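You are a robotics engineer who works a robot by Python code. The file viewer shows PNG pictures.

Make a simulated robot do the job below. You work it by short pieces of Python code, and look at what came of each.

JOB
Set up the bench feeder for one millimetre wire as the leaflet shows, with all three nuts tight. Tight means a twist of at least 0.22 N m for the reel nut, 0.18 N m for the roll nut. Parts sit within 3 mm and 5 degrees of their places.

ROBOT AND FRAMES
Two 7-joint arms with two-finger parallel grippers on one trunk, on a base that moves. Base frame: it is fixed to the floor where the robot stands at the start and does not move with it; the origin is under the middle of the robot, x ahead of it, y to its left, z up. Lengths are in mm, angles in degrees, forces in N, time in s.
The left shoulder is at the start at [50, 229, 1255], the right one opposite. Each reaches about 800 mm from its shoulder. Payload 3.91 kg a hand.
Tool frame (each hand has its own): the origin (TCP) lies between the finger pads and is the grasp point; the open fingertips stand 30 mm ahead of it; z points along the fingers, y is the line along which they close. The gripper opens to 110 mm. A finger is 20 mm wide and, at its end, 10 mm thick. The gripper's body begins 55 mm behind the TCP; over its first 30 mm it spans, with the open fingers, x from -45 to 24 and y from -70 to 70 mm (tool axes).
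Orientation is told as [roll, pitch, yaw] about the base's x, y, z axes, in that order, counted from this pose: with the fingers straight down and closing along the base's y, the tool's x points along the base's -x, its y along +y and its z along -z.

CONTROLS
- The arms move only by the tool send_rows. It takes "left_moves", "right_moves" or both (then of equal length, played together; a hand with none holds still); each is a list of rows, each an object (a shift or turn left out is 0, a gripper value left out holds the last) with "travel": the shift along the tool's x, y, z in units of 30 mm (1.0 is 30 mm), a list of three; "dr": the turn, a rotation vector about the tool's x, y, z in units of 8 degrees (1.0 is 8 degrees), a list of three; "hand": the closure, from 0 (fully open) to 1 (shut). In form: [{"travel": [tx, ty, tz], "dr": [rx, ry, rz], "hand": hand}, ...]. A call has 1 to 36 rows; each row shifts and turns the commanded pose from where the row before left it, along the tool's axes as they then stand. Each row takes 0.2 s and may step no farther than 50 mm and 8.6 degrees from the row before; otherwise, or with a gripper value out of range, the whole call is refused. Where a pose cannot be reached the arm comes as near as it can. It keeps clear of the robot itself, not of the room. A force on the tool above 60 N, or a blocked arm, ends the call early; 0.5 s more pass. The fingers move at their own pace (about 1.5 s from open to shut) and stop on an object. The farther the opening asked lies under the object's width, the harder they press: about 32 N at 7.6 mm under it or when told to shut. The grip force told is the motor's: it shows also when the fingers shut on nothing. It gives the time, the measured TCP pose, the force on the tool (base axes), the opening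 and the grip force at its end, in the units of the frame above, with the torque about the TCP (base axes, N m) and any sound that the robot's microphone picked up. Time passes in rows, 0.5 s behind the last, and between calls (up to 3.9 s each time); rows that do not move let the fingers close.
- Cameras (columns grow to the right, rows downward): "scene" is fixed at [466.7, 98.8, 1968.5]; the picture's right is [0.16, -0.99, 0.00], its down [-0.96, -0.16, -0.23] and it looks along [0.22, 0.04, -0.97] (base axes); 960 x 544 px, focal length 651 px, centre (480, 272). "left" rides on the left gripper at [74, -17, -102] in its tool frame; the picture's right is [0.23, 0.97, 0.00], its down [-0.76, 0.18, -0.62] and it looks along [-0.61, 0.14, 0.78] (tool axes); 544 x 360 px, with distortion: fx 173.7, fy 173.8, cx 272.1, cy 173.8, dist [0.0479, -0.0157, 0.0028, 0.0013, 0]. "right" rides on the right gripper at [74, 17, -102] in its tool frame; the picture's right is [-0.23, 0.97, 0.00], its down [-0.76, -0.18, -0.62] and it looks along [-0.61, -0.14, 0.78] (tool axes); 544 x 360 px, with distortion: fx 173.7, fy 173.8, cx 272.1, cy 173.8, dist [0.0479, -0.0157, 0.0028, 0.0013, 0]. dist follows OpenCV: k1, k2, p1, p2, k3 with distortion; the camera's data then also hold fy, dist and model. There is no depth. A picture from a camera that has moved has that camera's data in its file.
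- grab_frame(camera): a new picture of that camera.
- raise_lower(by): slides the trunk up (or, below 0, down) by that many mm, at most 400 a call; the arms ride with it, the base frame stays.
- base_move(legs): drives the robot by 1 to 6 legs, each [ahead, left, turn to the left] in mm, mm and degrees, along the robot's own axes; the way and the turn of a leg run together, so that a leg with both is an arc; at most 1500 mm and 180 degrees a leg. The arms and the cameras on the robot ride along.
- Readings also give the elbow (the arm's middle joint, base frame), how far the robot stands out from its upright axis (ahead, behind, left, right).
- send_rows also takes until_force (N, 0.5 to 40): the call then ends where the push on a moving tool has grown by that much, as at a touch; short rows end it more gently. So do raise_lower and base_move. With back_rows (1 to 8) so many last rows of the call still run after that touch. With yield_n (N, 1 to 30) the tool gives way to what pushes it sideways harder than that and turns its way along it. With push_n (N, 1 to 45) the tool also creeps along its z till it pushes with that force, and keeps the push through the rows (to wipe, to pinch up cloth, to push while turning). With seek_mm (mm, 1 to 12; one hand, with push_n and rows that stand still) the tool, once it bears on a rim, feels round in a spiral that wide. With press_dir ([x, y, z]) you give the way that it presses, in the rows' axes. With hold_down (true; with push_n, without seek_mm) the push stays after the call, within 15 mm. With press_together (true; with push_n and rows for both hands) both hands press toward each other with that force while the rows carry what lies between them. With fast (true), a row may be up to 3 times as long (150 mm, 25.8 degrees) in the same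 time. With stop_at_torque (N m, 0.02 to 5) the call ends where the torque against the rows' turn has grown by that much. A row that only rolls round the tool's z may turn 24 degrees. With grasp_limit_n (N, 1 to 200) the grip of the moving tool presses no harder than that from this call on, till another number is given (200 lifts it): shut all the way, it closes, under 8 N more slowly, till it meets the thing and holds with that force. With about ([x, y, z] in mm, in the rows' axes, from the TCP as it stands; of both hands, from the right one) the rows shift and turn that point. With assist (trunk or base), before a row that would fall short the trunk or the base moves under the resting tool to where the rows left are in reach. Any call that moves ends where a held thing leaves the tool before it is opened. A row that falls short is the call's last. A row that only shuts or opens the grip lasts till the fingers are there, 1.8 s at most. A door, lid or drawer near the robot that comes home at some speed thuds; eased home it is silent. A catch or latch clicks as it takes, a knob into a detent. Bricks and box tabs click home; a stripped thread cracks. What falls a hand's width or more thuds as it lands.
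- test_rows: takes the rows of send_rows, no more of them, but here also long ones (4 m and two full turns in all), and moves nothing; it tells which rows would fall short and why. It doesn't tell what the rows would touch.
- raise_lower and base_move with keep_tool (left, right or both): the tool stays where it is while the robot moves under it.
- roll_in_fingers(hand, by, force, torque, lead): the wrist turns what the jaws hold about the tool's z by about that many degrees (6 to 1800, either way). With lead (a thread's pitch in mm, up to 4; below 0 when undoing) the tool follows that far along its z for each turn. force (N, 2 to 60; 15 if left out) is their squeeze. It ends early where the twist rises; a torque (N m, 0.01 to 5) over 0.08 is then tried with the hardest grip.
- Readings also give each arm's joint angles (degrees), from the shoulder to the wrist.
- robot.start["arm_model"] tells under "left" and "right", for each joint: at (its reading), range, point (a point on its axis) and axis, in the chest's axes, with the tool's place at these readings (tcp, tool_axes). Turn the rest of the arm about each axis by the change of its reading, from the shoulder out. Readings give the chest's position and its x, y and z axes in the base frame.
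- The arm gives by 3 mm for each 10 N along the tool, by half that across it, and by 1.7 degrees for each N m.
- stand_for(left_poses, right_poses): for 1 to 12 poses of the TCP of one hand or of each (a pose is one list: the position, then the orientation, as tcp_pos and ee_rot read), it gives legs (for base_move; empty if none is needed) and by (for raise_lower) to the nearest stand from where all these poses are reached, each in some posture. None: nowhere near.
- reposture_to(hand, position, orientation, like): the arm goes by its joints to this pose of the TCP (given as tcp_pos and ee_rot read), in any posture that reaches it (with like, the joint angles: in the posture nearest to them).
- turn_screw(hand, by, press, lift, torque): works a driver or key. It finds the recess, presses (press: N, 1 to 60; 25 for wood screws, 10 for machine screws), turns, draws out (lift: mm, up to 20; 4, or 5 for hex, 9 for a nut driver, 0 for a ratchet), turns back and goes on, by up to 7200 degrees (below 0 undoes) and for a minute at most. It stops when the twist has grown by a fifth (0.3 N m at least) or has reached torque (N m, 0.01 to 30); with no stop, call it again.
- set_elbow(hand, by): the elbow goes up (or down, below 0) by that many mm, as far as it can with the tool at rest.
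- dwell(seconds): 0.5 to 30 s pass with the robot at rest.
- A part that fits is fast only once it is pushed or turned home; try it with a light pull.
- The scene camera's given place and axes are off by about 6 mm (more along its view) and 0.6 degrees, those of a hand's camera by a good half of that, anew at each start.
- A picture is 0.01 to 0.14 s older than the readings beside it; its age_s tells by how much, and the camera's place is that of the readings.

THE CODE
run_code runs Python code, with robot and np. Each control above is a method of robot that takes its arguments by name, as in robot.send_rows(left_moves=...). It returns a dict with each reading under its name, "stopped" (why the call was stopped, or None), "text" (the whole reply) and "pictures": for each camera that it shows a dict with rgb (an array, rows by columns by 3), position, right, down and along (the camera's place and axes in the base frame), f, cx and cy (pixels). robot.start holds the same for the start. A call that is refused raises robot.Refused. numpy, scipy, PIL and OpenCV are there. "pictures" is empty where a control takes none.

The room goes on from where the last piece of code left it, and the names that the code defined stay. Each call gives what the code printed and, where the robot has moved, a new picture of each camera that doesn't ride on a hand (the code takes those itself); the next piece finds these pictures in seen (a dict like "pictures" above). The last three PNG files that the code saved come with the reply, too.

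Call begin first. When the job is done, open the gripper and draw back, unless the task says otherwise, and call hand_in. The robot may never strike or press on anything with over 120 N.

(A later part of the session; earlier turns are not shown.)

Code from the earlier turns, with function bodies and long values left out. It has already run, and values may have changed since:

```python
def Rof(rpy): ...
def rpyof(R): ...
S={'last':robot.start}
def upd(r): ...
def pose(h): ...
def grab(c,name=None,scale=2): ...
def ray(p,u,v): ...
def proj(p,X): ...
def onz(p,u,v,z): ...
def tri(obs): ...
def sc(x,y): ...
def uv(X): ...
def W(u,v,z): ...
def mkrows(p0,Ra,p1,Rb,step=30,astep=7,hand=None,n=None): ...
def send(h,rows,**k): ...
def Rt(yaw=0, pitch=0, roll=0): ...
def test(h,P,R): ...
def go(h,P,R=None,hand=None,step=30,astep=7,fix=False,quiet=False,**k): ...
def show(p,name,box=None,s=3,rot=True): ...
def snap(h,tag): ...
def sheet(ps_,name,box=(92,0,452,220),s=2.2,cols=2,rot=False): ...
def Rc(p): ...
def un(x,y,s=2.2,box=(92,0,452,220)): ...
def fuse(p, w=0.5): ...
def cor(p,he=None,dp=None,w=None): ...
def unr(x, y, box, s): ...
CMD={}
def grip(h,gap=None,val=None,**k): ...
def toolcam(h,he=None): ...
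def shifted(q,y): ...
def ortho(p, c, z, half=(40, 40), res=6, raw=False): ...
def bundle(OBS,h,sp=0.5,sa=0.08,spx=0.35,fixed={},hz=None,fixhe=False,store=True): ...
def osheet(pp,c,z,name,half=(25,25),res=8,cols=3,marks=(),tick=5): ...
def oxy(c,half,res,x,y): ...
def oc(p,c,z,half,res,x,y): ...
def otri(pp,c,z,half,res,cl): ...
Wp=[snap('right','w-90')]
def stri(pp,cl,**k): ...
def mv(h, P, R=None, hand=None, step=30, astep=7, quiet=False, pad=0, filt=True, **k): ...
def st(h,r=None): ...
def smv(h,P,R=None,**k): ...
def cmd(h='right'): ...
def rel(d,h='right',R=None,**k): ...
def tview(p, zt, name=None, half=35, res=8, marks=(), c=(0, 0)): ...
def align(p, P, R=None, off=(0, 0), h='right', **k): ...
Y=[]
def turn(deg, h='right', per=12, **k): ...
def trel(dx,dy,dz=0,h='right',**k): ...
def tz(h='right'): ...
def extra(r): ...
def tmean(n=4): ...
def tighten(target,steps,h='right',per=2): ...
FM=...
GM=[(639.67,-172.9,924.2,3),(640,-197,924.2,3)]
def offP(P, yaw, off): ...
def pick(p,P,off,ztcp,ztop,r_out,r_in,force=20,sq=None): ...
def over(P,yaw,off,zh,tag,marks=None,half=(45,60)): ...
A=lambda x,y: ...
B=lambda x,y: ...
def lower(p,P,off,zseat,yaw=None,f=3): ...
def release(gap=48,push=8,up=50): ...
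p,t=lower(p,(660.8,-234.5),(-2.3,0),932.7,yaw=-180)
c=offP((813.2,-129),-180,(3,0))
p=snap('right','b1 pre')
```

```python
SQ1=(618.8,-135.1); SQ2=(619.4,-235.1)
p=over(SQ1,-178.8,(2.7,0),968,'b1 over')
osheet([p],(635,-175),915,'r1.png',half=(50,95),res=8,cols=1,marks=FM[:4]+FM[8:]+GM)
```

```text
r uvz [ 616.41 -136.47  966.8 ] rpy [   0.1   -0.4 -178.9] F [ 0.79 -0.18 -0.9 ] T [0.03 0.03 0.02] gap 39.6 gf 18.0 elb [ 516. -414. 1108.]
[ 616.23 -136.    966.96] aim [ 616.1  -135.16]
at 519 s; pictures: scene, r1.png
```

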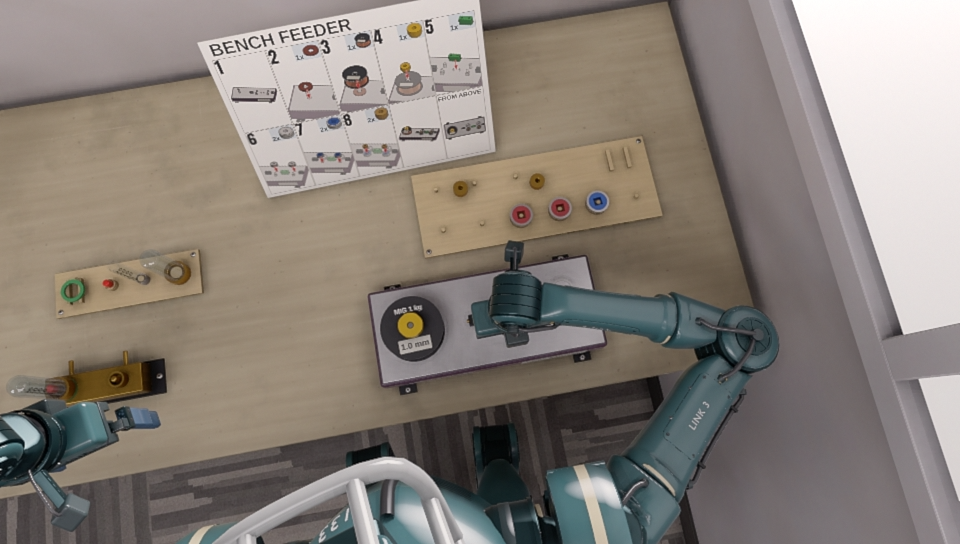

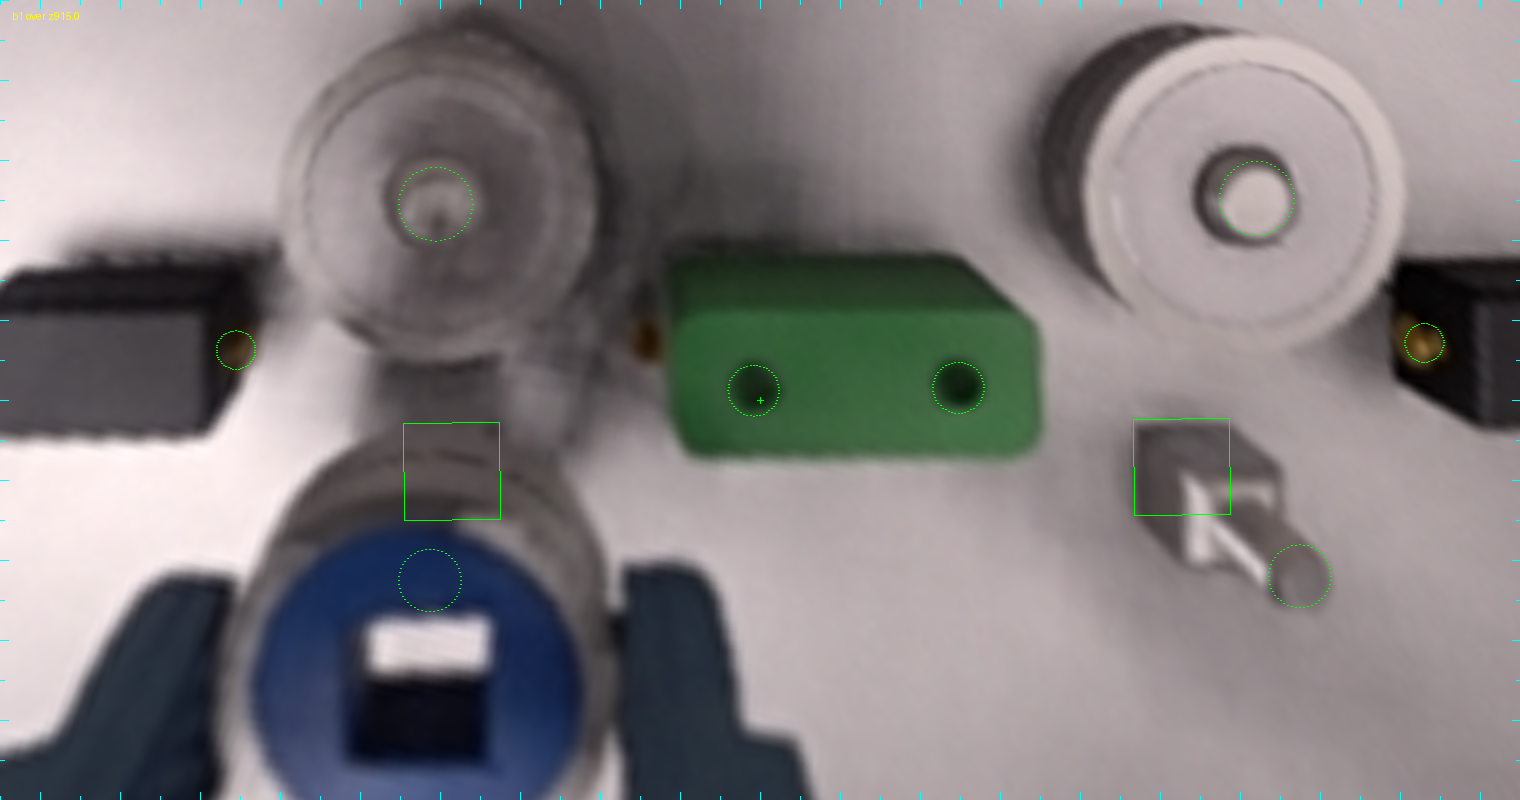

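```python
p,t=lower(p,(618.8,-135.1),(2.7,0),935,yaw=-178.8)
tview(p,19,'r1.png',half=30,res=12,marks=[(2.7,0,20.2),(2.7,0,7,0)])
```

```text
shift [0.04 0.92 0.  ]
r uvz [ 615.58 -135.53  933.8 ] rpy [  -0.1    0.  -178.8] F [-3.27  0.96  0.2 ] T [-0.01  0.03  0.  ] gap 39.6 gf 17.9 elb [ 510. -417. 1093.]
   >> ["stopped in row 35 (right hand): the force on the tool changed by as much as was asked; the commanded pose now lies on the row's line, as far along as the tool got"]
stopped at [ 615.46 -135.24  933.52] seat 935
at 527 s; pictures: scene, r1.png
```

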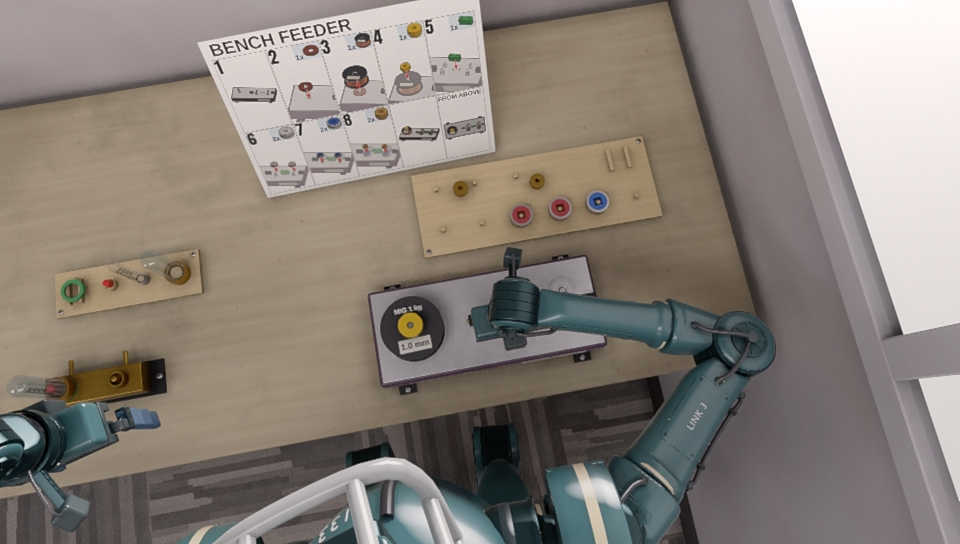

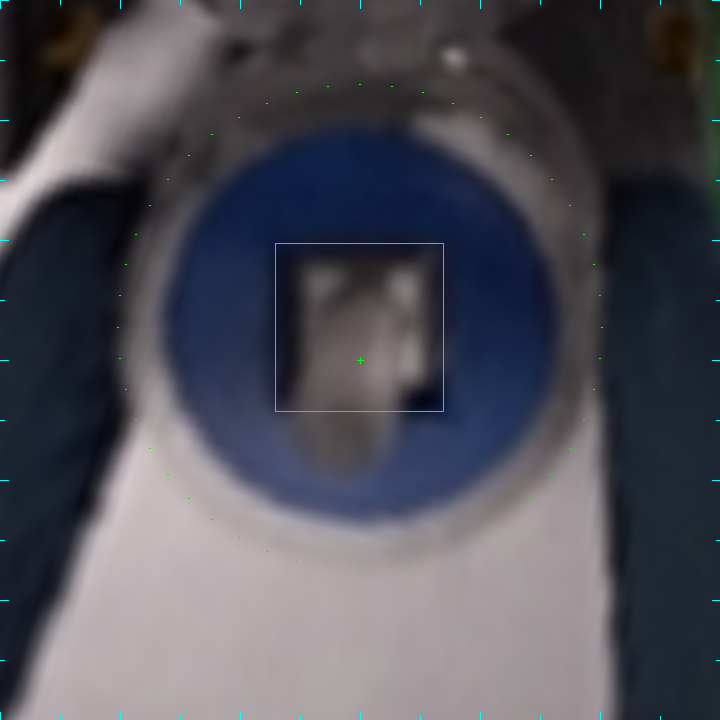

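```python
release()
p=snap('right','b1 done')
osheet([p],(635,-175),915,'r2.png',half=(50,95),res=7,cols=1,marks=FM[:4]+GM+[(618.8,-135.1,915.6,20.2)])
c=offP((814.5,-338.3),-177,(3,0))
smv('right',(*c,975),Rt(-177),hand=1-52/110,quiet=True,step=25)
smv('right',(*c,935),Rt(-177),step=15,quiet=True)
smv('right',(*c,915),Rt(-177),step=10,pad=1)
p=snap('right','b2 pre'); print(uv(cor(p)['t']))
osheet([p,Wp[0],Wp[2]],(814.5,-338.3),874,'r1.png',half=(23,23),res=12,cols=3,marks=[(814.5,-338.3,874,20.2),(814.5,-338.3,874,6.9,4)])
```

```text
r uvz [ 615.58 -135.53  933.7 ] rpy [  -0.1    0.1 -178.7] F [-3.85  0.22  4.6 ] T [-0.02  0.03 -0.01] gap 39.6 gf 17.7 elb [ 510. -417. 1093.]
pushed [ 615.8  -135.02  933.4 ]
r uvz [ 615.58 -135.53  933.7 ] rpy [  -0.1    0.1 -178.8] F [-0.02  0.54 -0.1 ] T [-0.01  0.01  0.  ] gap 47.4 gf 0.1 elb [ 510. -417. 1093.]
r uvz [ 616.21 -135.86  980.  ] rpy [  -0.1    0.1 -178.8] F [-0.53  0.3   0.  ] T [-0.01  0.01  0.01] gap 47.4 gf 0.1 elb [ 519. -416. 1112.]
r uvz [ 809.16 -337.66  913.2 ] rpy [   0.2    0.1 -176.7] F [-0.6   0.11 -0.7 ] T [-0.01  0.04  0.04] gap 51.5 gf 0.1 elb [ 518. -413. 1106.]
[ 810.18 -337.61  913.71]
at 536 s; pictures: scene, r2.png, r1.png
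```

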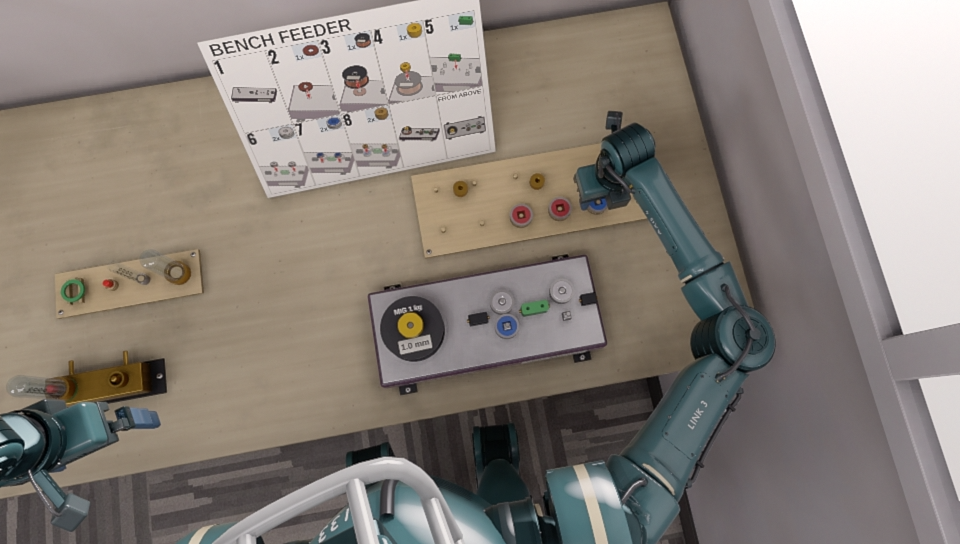

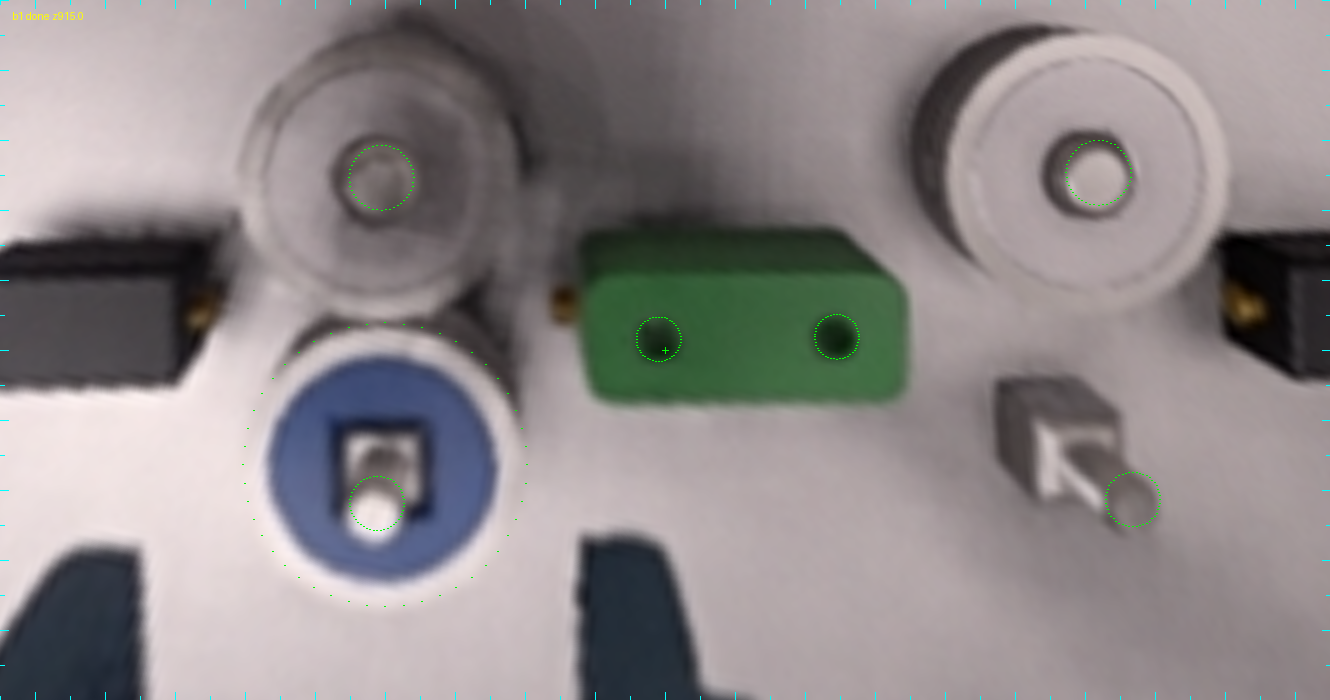

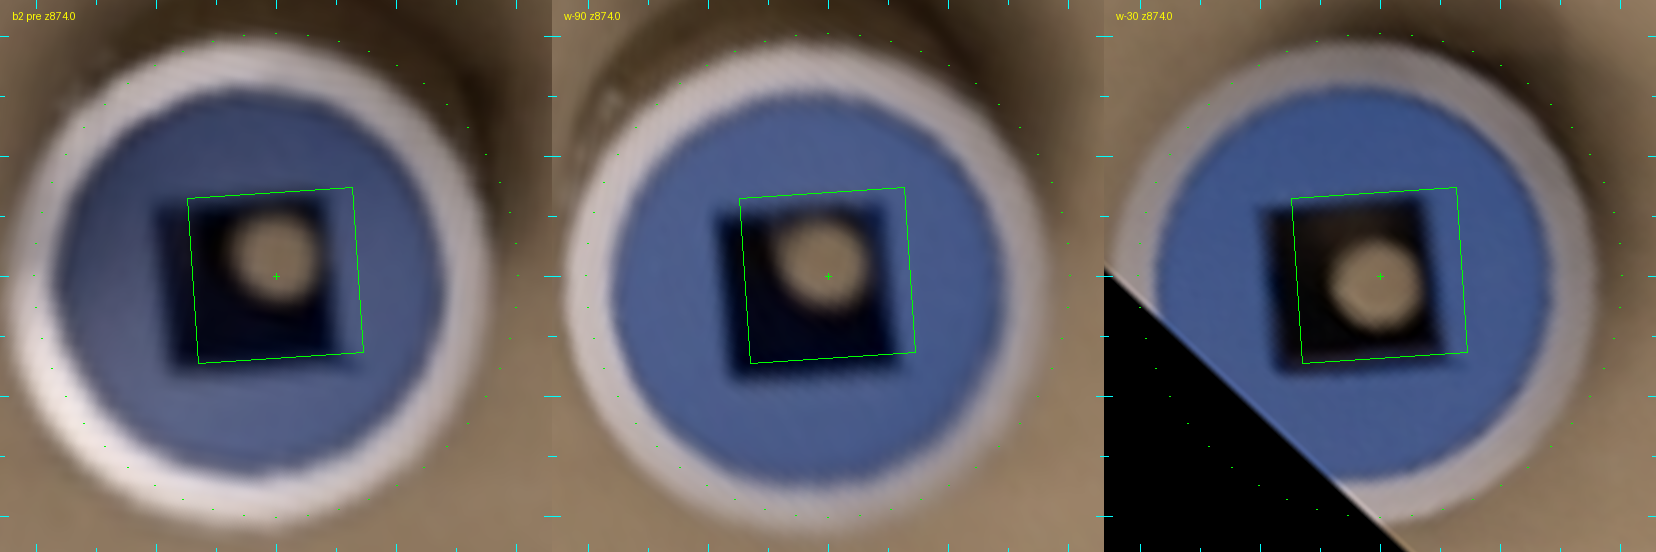

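```python
rel((0,0,0),R=Rt(-175.5),quiet=True)
p=snap('right','b2 pre2')
pu=pick(p,(813.9,-336.5),(3,0),891.8,874.2,20.2,7.0,sq=0)
```

```text
shift [-1.25  2.02  0.  ]
r uvz [ 809.97 -336.88  892.6 ] rpy [   0.3    0.  -175.6] F [ 0.7   0.17 -0.4 ] T [-0.01 -0.02  0.03] gap 51.5 gf 0.1 elb [ 520. -411. 1093.]
r uvz [ 810.03 -337.01  892.5 ] rpy [   0.3    0.  -175.6] F [-0.67 -0.08  0.2 ] T [-0.02 -0.05 -0.04] gap 39.4 gf 18.4 elb [ 520. -411. 1093.]
grip z 892.161469436436
r uvz [ 809.98 -336.25  917.8 ] rpy [   0.3    0.1 -175.6] F [-0.53 -0.87 -0.8 ] T [-0.01 -0.02 -0.02] gap 39.4 gf 18.4 elb [ 519. -414. 1104.]
at 542 s; pictures: scene, r1.png
```

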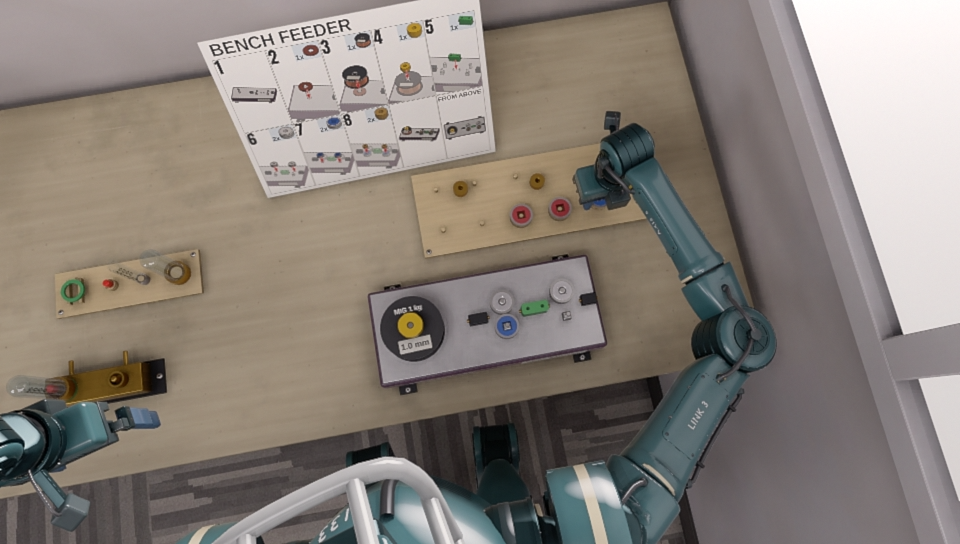

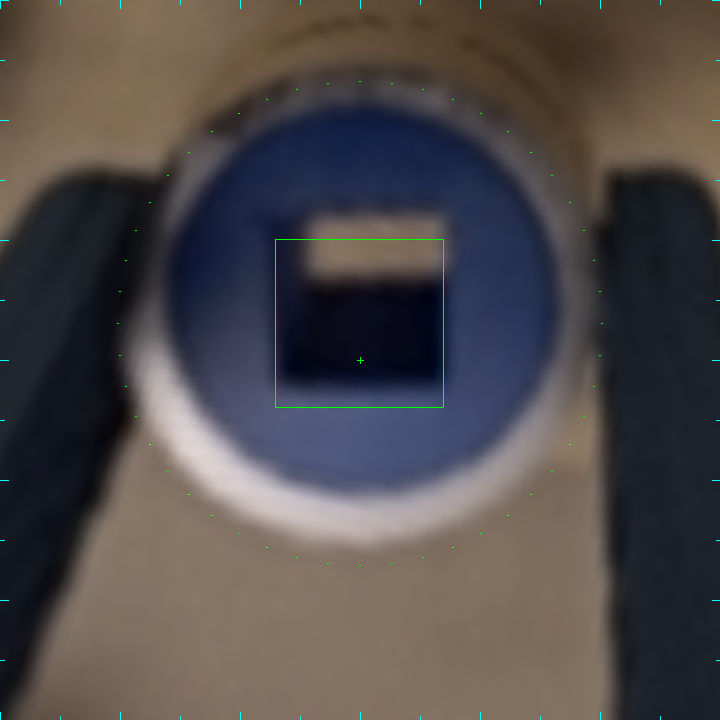

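```python
p=over(SQ2,-179.5,(4.7,0),967,'b2 over')
osheet([p],(635,-200),915,'r1.png',half=(50,95),res=8,cols=1,marks=FM[:4]+FM[9:]+GM)
```

```text
r uvz [ 615.05 -235.03  966.7 ] rpy [   0.1   -0.2 -179.4] F [ 0.31 -0.32 -0.1 ] T [ 0.04  0.02 -0.01] gap 39.4 gf 18.5 elb [ 431. -470. 1130.]
[ 614.65 -234.84  966.75] aim [ 614.7  -235.14]
at 548 s; pictures: scene, r1.png
```

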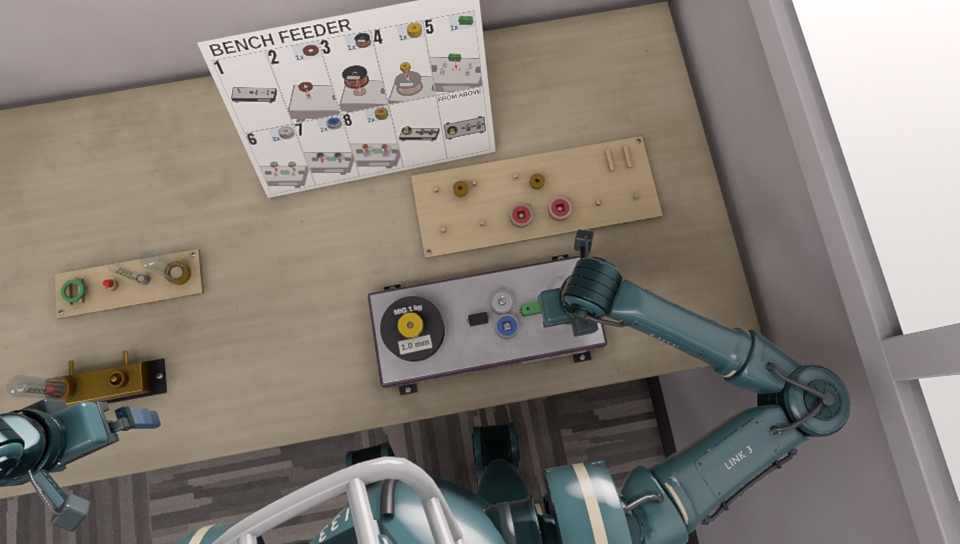

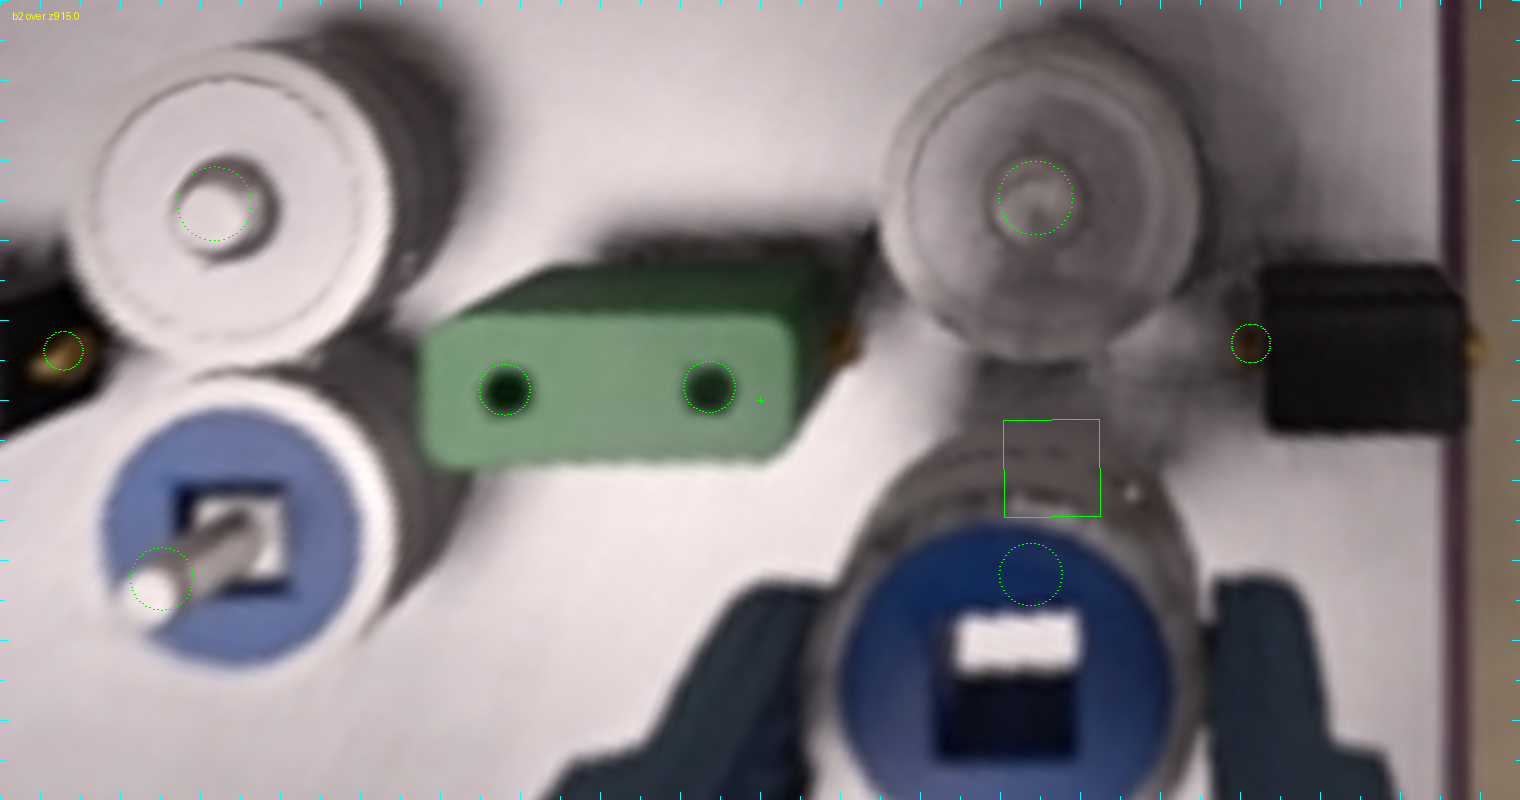

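```python
p,t=lower(p,(618.7,-235.1),(4.7,0),933.0,yaw=-179.5)
tview(p,17.8,'r1.png',half=30,res=12,marks=[(4.7,0,20.2),(4.7,0,7,0)])
if t[2]<935.5: release()
```

```text
shift [-0.57 -0.26  0.  ]
r uvz [ 615.26 -234.15  946.9 ] rpy [   0.1   -0.3 -179.5] F [-2.51  0.69 -1.8 ] T [ 0.05  0.07 -0.03] gap 39.4 gf 18.6 elb [ 429. -470. 1124.]
   >> ["stopped in row 23 (right hand): the force on the tool changed by as much as was asked; the commanded pose now lies on the row's line, as far along as the tool got"]
stopped at [ 615.22 -234.2   946.9 ] seat 933.0
at 553 s; pictures: scene, r1.png
```

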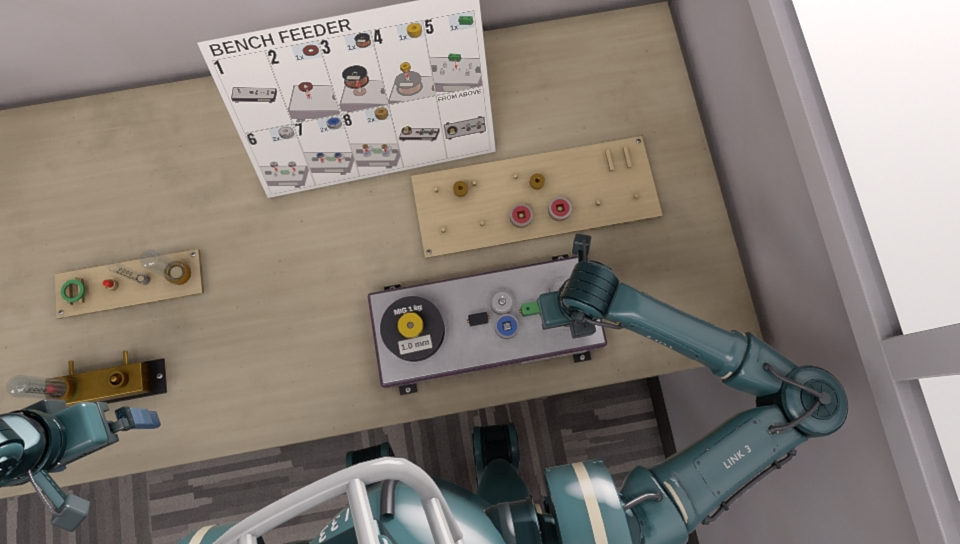

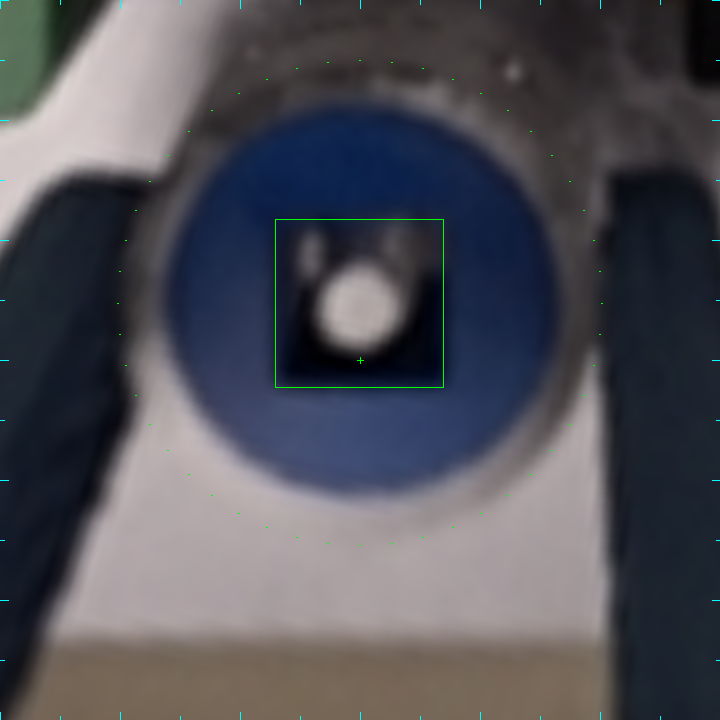

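```python
rel((-0.9,0,0.3))
r=rel((0,0,-17),step=1,until_force=5)
p=snap('right','touch'); t=uv(cor(p)['t']); print(t)
tview(p,17.8,'r1.png',half=30,res=12,marks=[(4.7,0,20.2),(4.7,0,7,0)])
if t[2]<935.5: release()
```

```text
r uvz [ 616.1  -234.77  949.2 ] rpy [   0.1    0.  -179.4] F [-0.28  0.1  -2.2 ] T [ 0.03 -0.02 -0.01] gap 39.4 gf 18.5 elb [ 428. -470. 1121.]
r uvz [ 614.47 -235.46  933.6 ] rpy [   0.2    0.  -179.3] F [ 0.5  -0.08 -0.1 ] T [ 0.01 -0.01  0.02] gap 39.4 gf 18.7 elb [ 424. -470. 1120.]
   >> ["stopped in row 17 (right hand): the force on the tool changed by as much as was asked; the commanded pose now lies on the row's line, as far along as the tool got"]
[ 614.33 -235.51  933.16]
r uvz [ 614.37 -235.43  933.6 ] rpy [   0.2    0.1 -179.4] F [ 0.63 -0.02  8.2 ] T [-0.05  0.01 -0.01] gap 39.4 gf 18.3 elb [ 424. -470. 1120.]
pushed [ 614.28 -235.44  933.16]
r uvz [ 614.37 -235.43  933.7 ] rpy [   0.1    0.  -179.3] F [ 0.18 -1.55  0.2 ] T [0. 0. 0.] gap 47.5 gf 0.1 elb [ 424. -470. 1120.]
r uvz [ 614.35 -235.21  981.2 ] rpy [   0.2    0.1 -179.3] F [-0.07 -0.19 -0.2 ] T [-0.02 -0.02  0.02] gap 47.5 gf 0.0 elb [ 430. -470. 1132.]
at 562 s; pictures: scene, r1.png
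```

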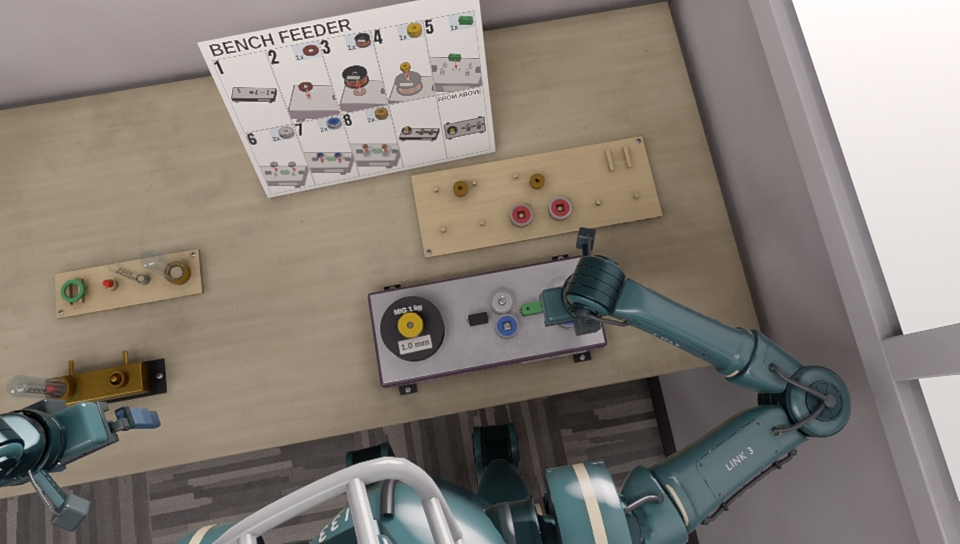

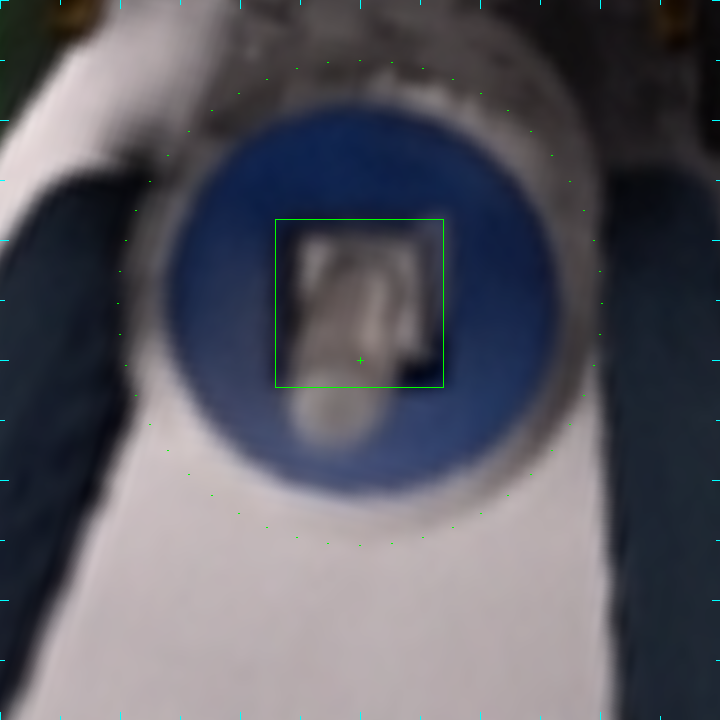

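```python
p=snap('right','b2 done')
osheet([p],(635,-200),915,'r2.png',half=(50,95),res=7,cols=1,marks=FM[:4]+GM+[(619.2,-235.2,915.6,20.2)])
smv('right',(760,-170,985),Rt(-110),quiet=True)
smv('right',(881.5,-101.6,950),Rt(-72),hand=1-42/110,quiet=True,step=25)
smv('right',(881.5,-101.6,930),Rt(-72),step=10,quiet=True)
smv('right',(881.5,-101.6,915),Rt(-72),step=8,pad=1)
p=snap('right','n1 pre'); print(uv(cor(p)['t']))
osheet([p,Y[1]],(881.5,-101.6),875.2,'r1.png',half=(25,25),res=12,cols=2,marks=[(881.5,-101.6,875.2,13.2),(881.5,-101.6,875.2,4.3)])
```

```text
r uvz [ 880.06 -102.36  913.8 ] rpy [ -0.1   0.  -72.4] F [-0.87  0.53 -0.4 ] T [ 0.    0.   -0.04] gap 41.7 gf 0.1 elb [ 618. -252. 1109.]
[ 880.74 -102.45  913.07]
at 568 s; pictures: scene, r2.png, r1.png
```

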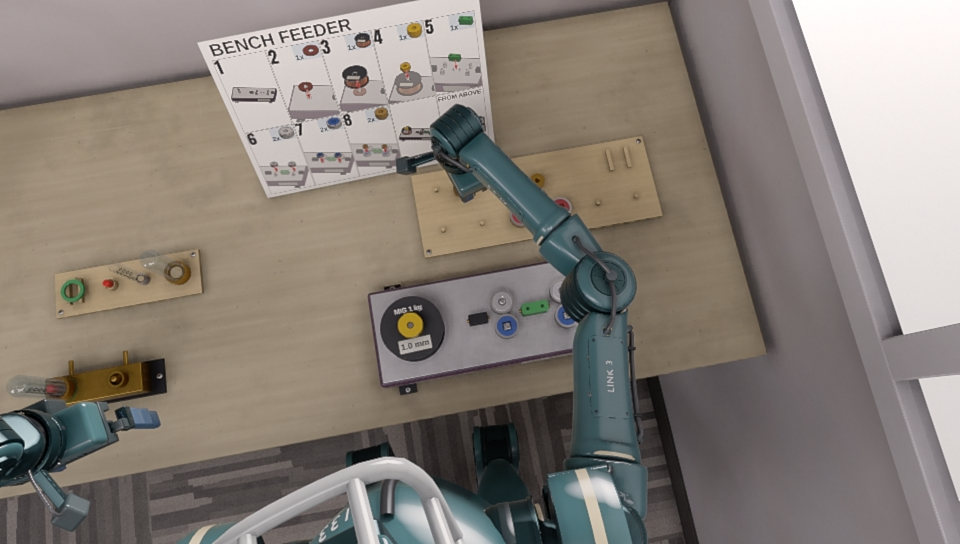

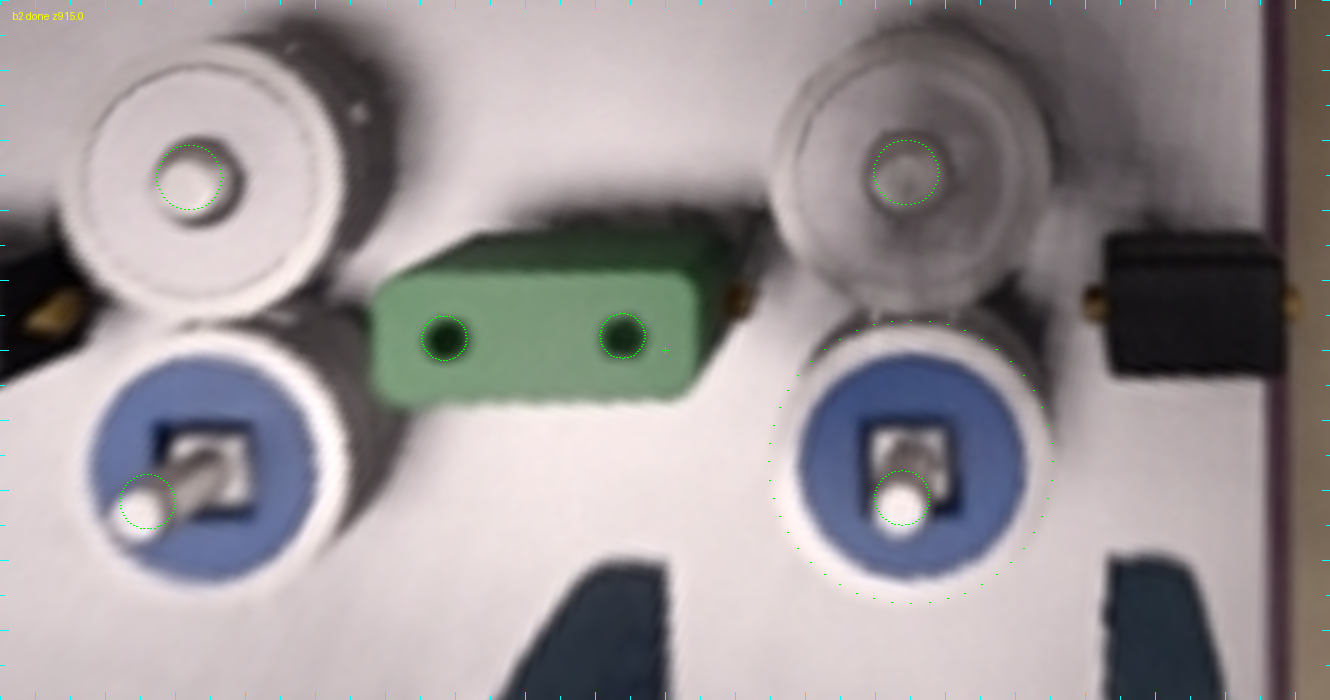

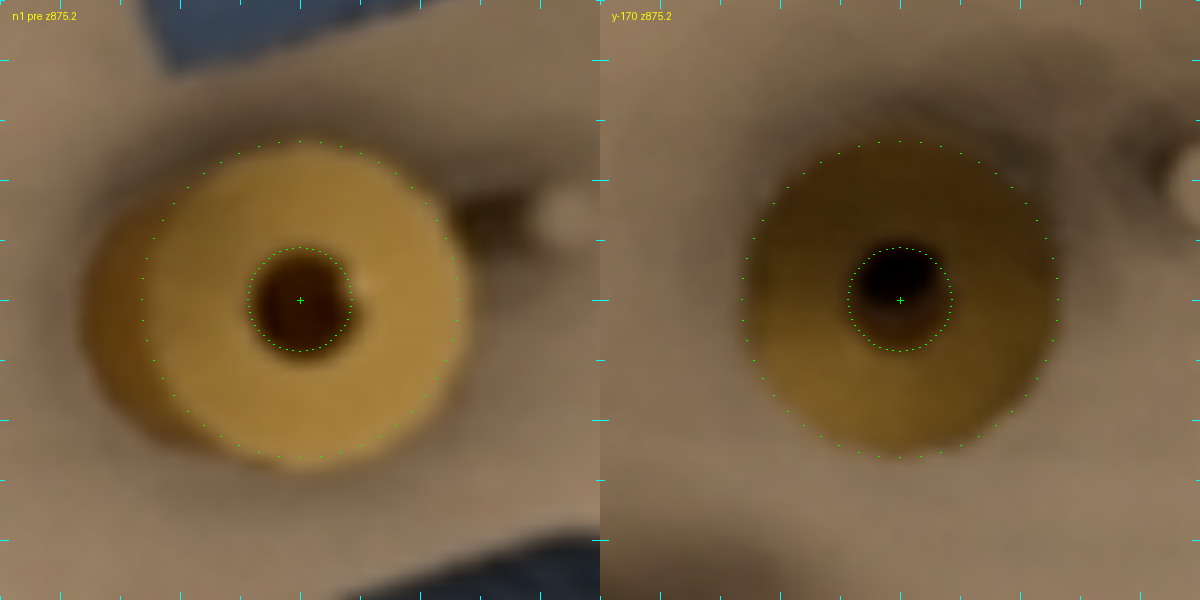

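```python
pu=pick(p,(881.0,-102.3),(0,0),895.5,875.2,13.4,4.4,force=25)
```

```text
shift [0.29 0.16 0.  ]
r uvz [ 880.51 -101.67  896.3 ] rpy [  0.    0.  -72.4] F [-0.34  0.23 -0.6 ] T [-0.01  0.04  0.01] gap 41.7 gf 0.0 elb [ 617. -244. 1101.]
r uvz [ 880.68 -101.2   896.1 ] rpy [  0.3   0.4 -72.4] F [ 0.67  0.08 -1.1 ] T [ 0.03 -0.03  0.02] gap 25.7 gf 23.4 elb [ 617. -250. 1096.]
grip z 896.2454186394623
r uvz [ 881.85 -101.2   923.  ] rpy [  0.3   0.4 -72.4] F [-1.01  0.15 -0.8 ] T [0.   0.01 0.  ] gap 25.7 gf 23.8 elb [ 624. -254. 1111.]
at 573 s; pictures: scene, r1.png
```

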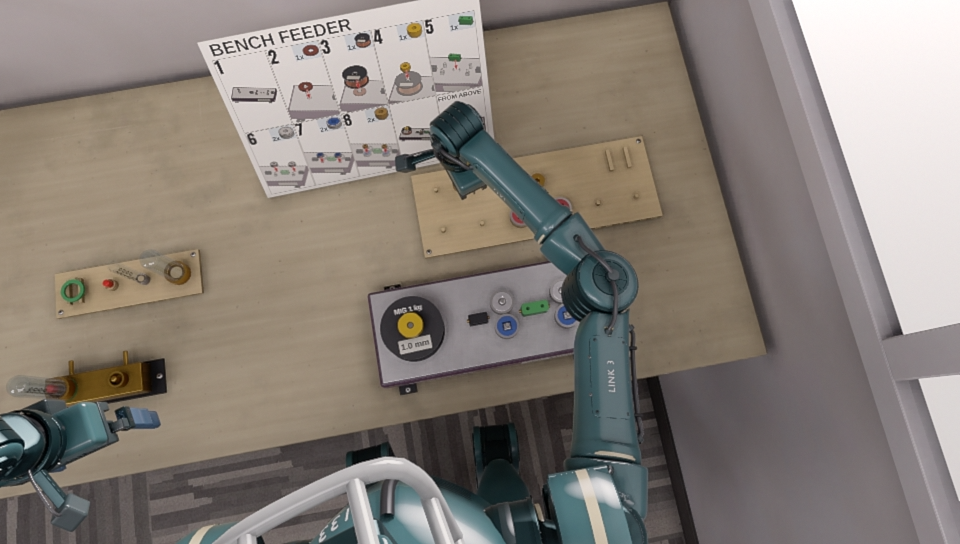

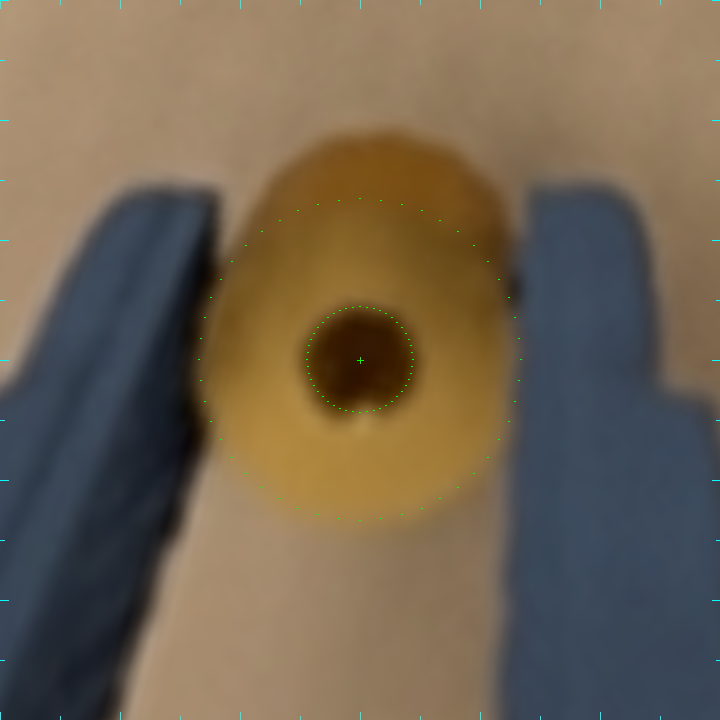

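```python
ST1=(618.5,-135.0); ST2=(619.0,-235.2)
q=cmd(); smv('right',(q[0]-30,q[1],990),step=20,quiet=True)
smv('right',(700,-135,1000),Rt(-30),quiet=True)
print(test('right',(618.5,-135,972),Rt(35)))
p=over(ST1,35,(-0.4,0),972,'n1 over')
print([l for l in S['last']['text'].split('\n') if 'allow' in l])
RM=[(ST1[0],ST1[1],915.8,16.3),(ST2[0],ST2[1],915.8,16.3),(ST2[0],ST2[1],928.5,3.7)]
osheet([p],(635,-175),915,'r1.png',half=(50,95),res=8,cols=1,marks=FM[:2]+FM[10:]+GM+RM)
```

```text
every row is in reach
r uvz [ 617.79 -134.42  971.8 ] rpy [ 0.3  0.  34.9] F [-0.48 -0.15 -0.2 ] T [ 0.01  0.02 -0.04] gap 25.7 gf 23.1 elb [ 517. -414. 1114.]
[ 618.09 -134.68  971.64] aim [ 618.17 -135.23]
["right joints allow a turn about the tool's z of: [310.0, -30.0]"]
at 580 s; pictures: scene, r1.png
```

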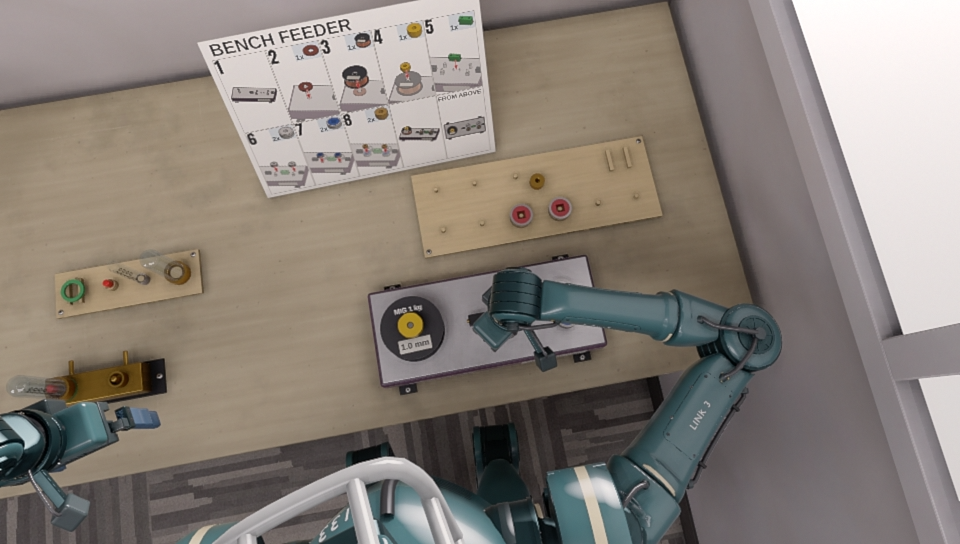

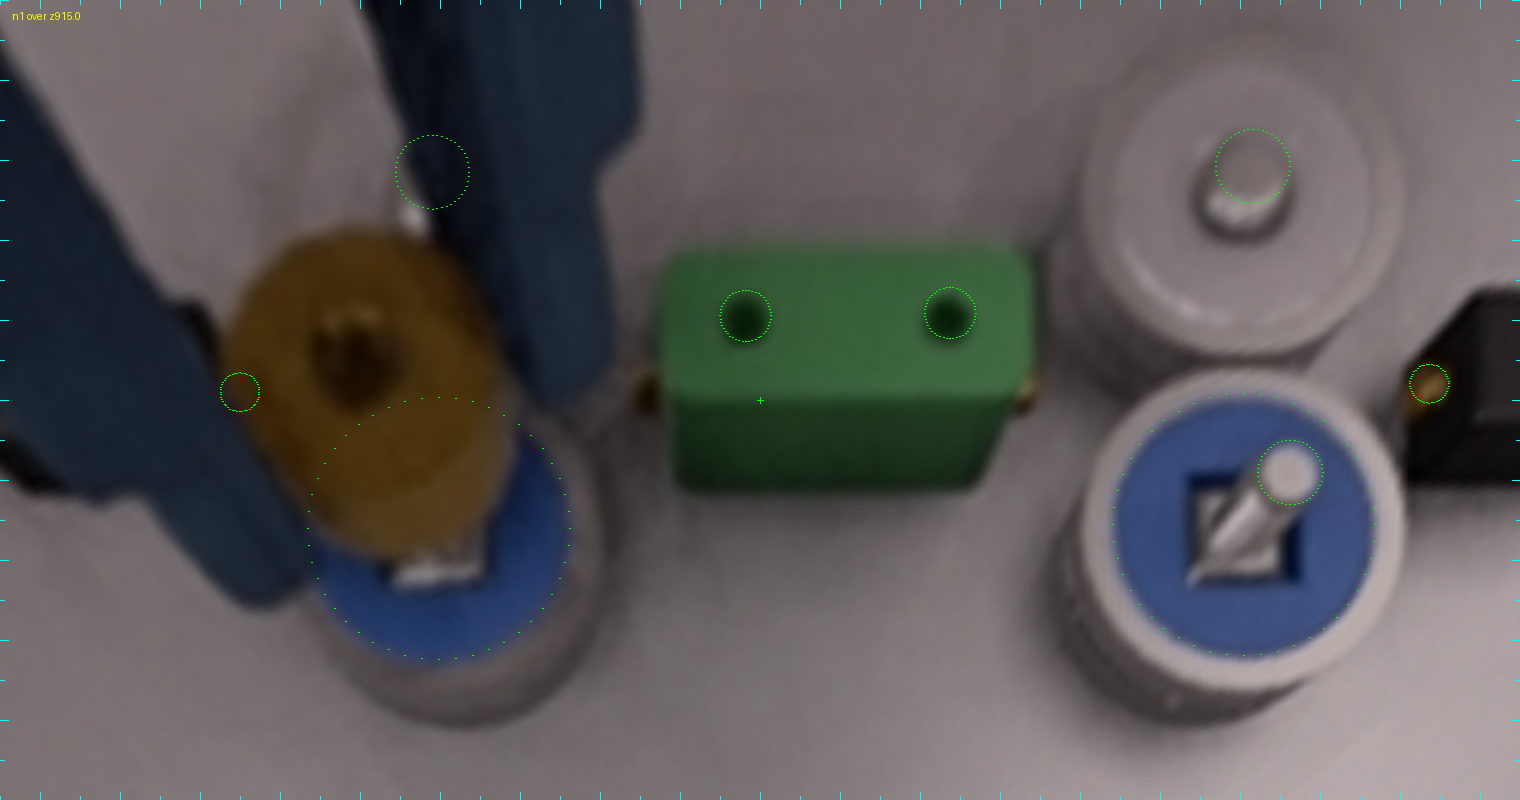

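```python
align(p,(618.3,-134.9),off=(-0.4,0),quiet=True,R=Rt(35))
r=rel((0,0,-17),step=1,until_force=3)
p=snap('right','n1 touch'); print(uv(cor(p)['t']))
tview(p,20.7,'r1.png',half=30,res=12,marks=[(-0.4,0,13.4),(-0.4,0,4.4)])
```

```text
shift [-0.05 -0.6   0.  ]
r uvz [ 617.63 -136.06  963.6 ] rpy [ 0.3 -0.1 34.9] F [-0.06  0.13 -1.8 ] T [ 0.04 -0.01  0.02] gap 25.7 gf 23.4 elb [ 516. -420. 1111.]
   >> ["stopped in row 11 (right hand): the force on the tool changed by as much as was asked; the commanded pose now lies on the row's line, as far along as the tool got"]
[ 618.39 -136.14  963.66]
at 583 s; pictures: scene, r1.png
```

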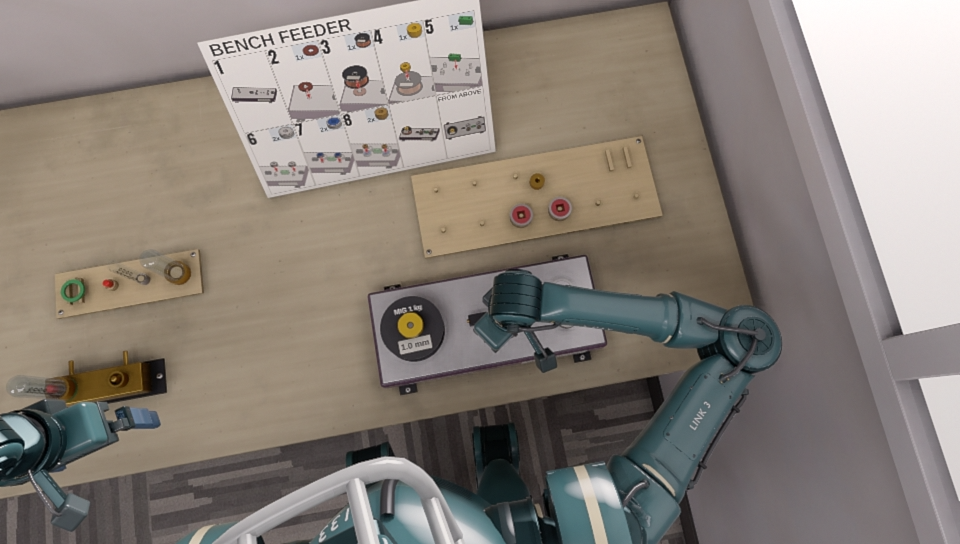

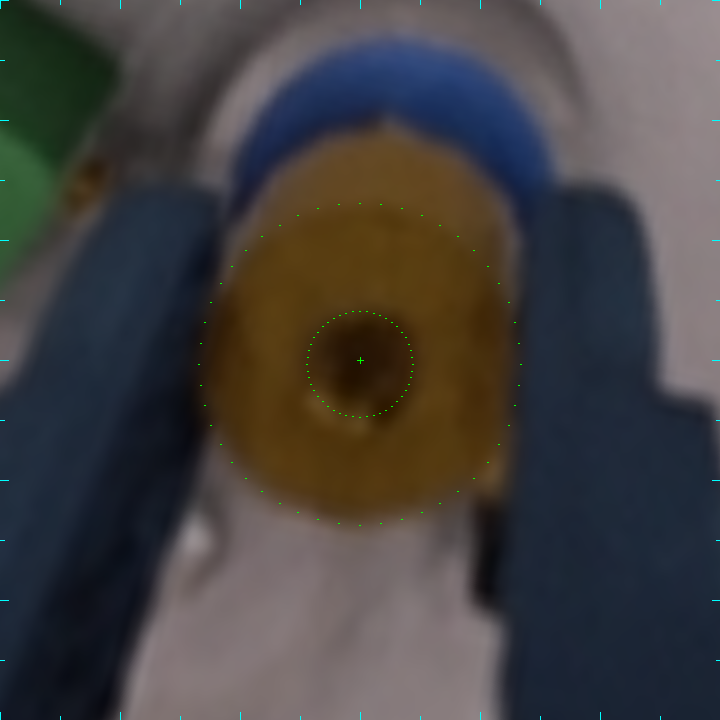

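```python
r=send('right',[{}]*5,push_n=6,seek_mm=2); CMD.pop('right',None); st('right')
p=snap('right','n1 seek'); print(uv(cor(p)['t']))
tview(p,20.7,'r1.png',half=30,res=12,marks=[(-0.4,0,13.4),(-0.4,0,4.4)])
```

```text
r uvz [ 619.24 -136.    958.4 ] rpy [ 0.2  0.6 35.5] F [-2.76  0.89  0.1 ] T [0.   0.04 0.  ] gap 25.3 gf 21.5 elb [ 519. -415. 1109.]
   >> ['the right tool went since the first touch: [0.7, 0.9, -0.3]', 'stopped in row 5 (right hand): it sank and bears again, or is held from two sides; the commanded pose is now the measured one']
[ 619.35 -135.8   958.81]
at 588 s; pictures: scene, r1.png
```

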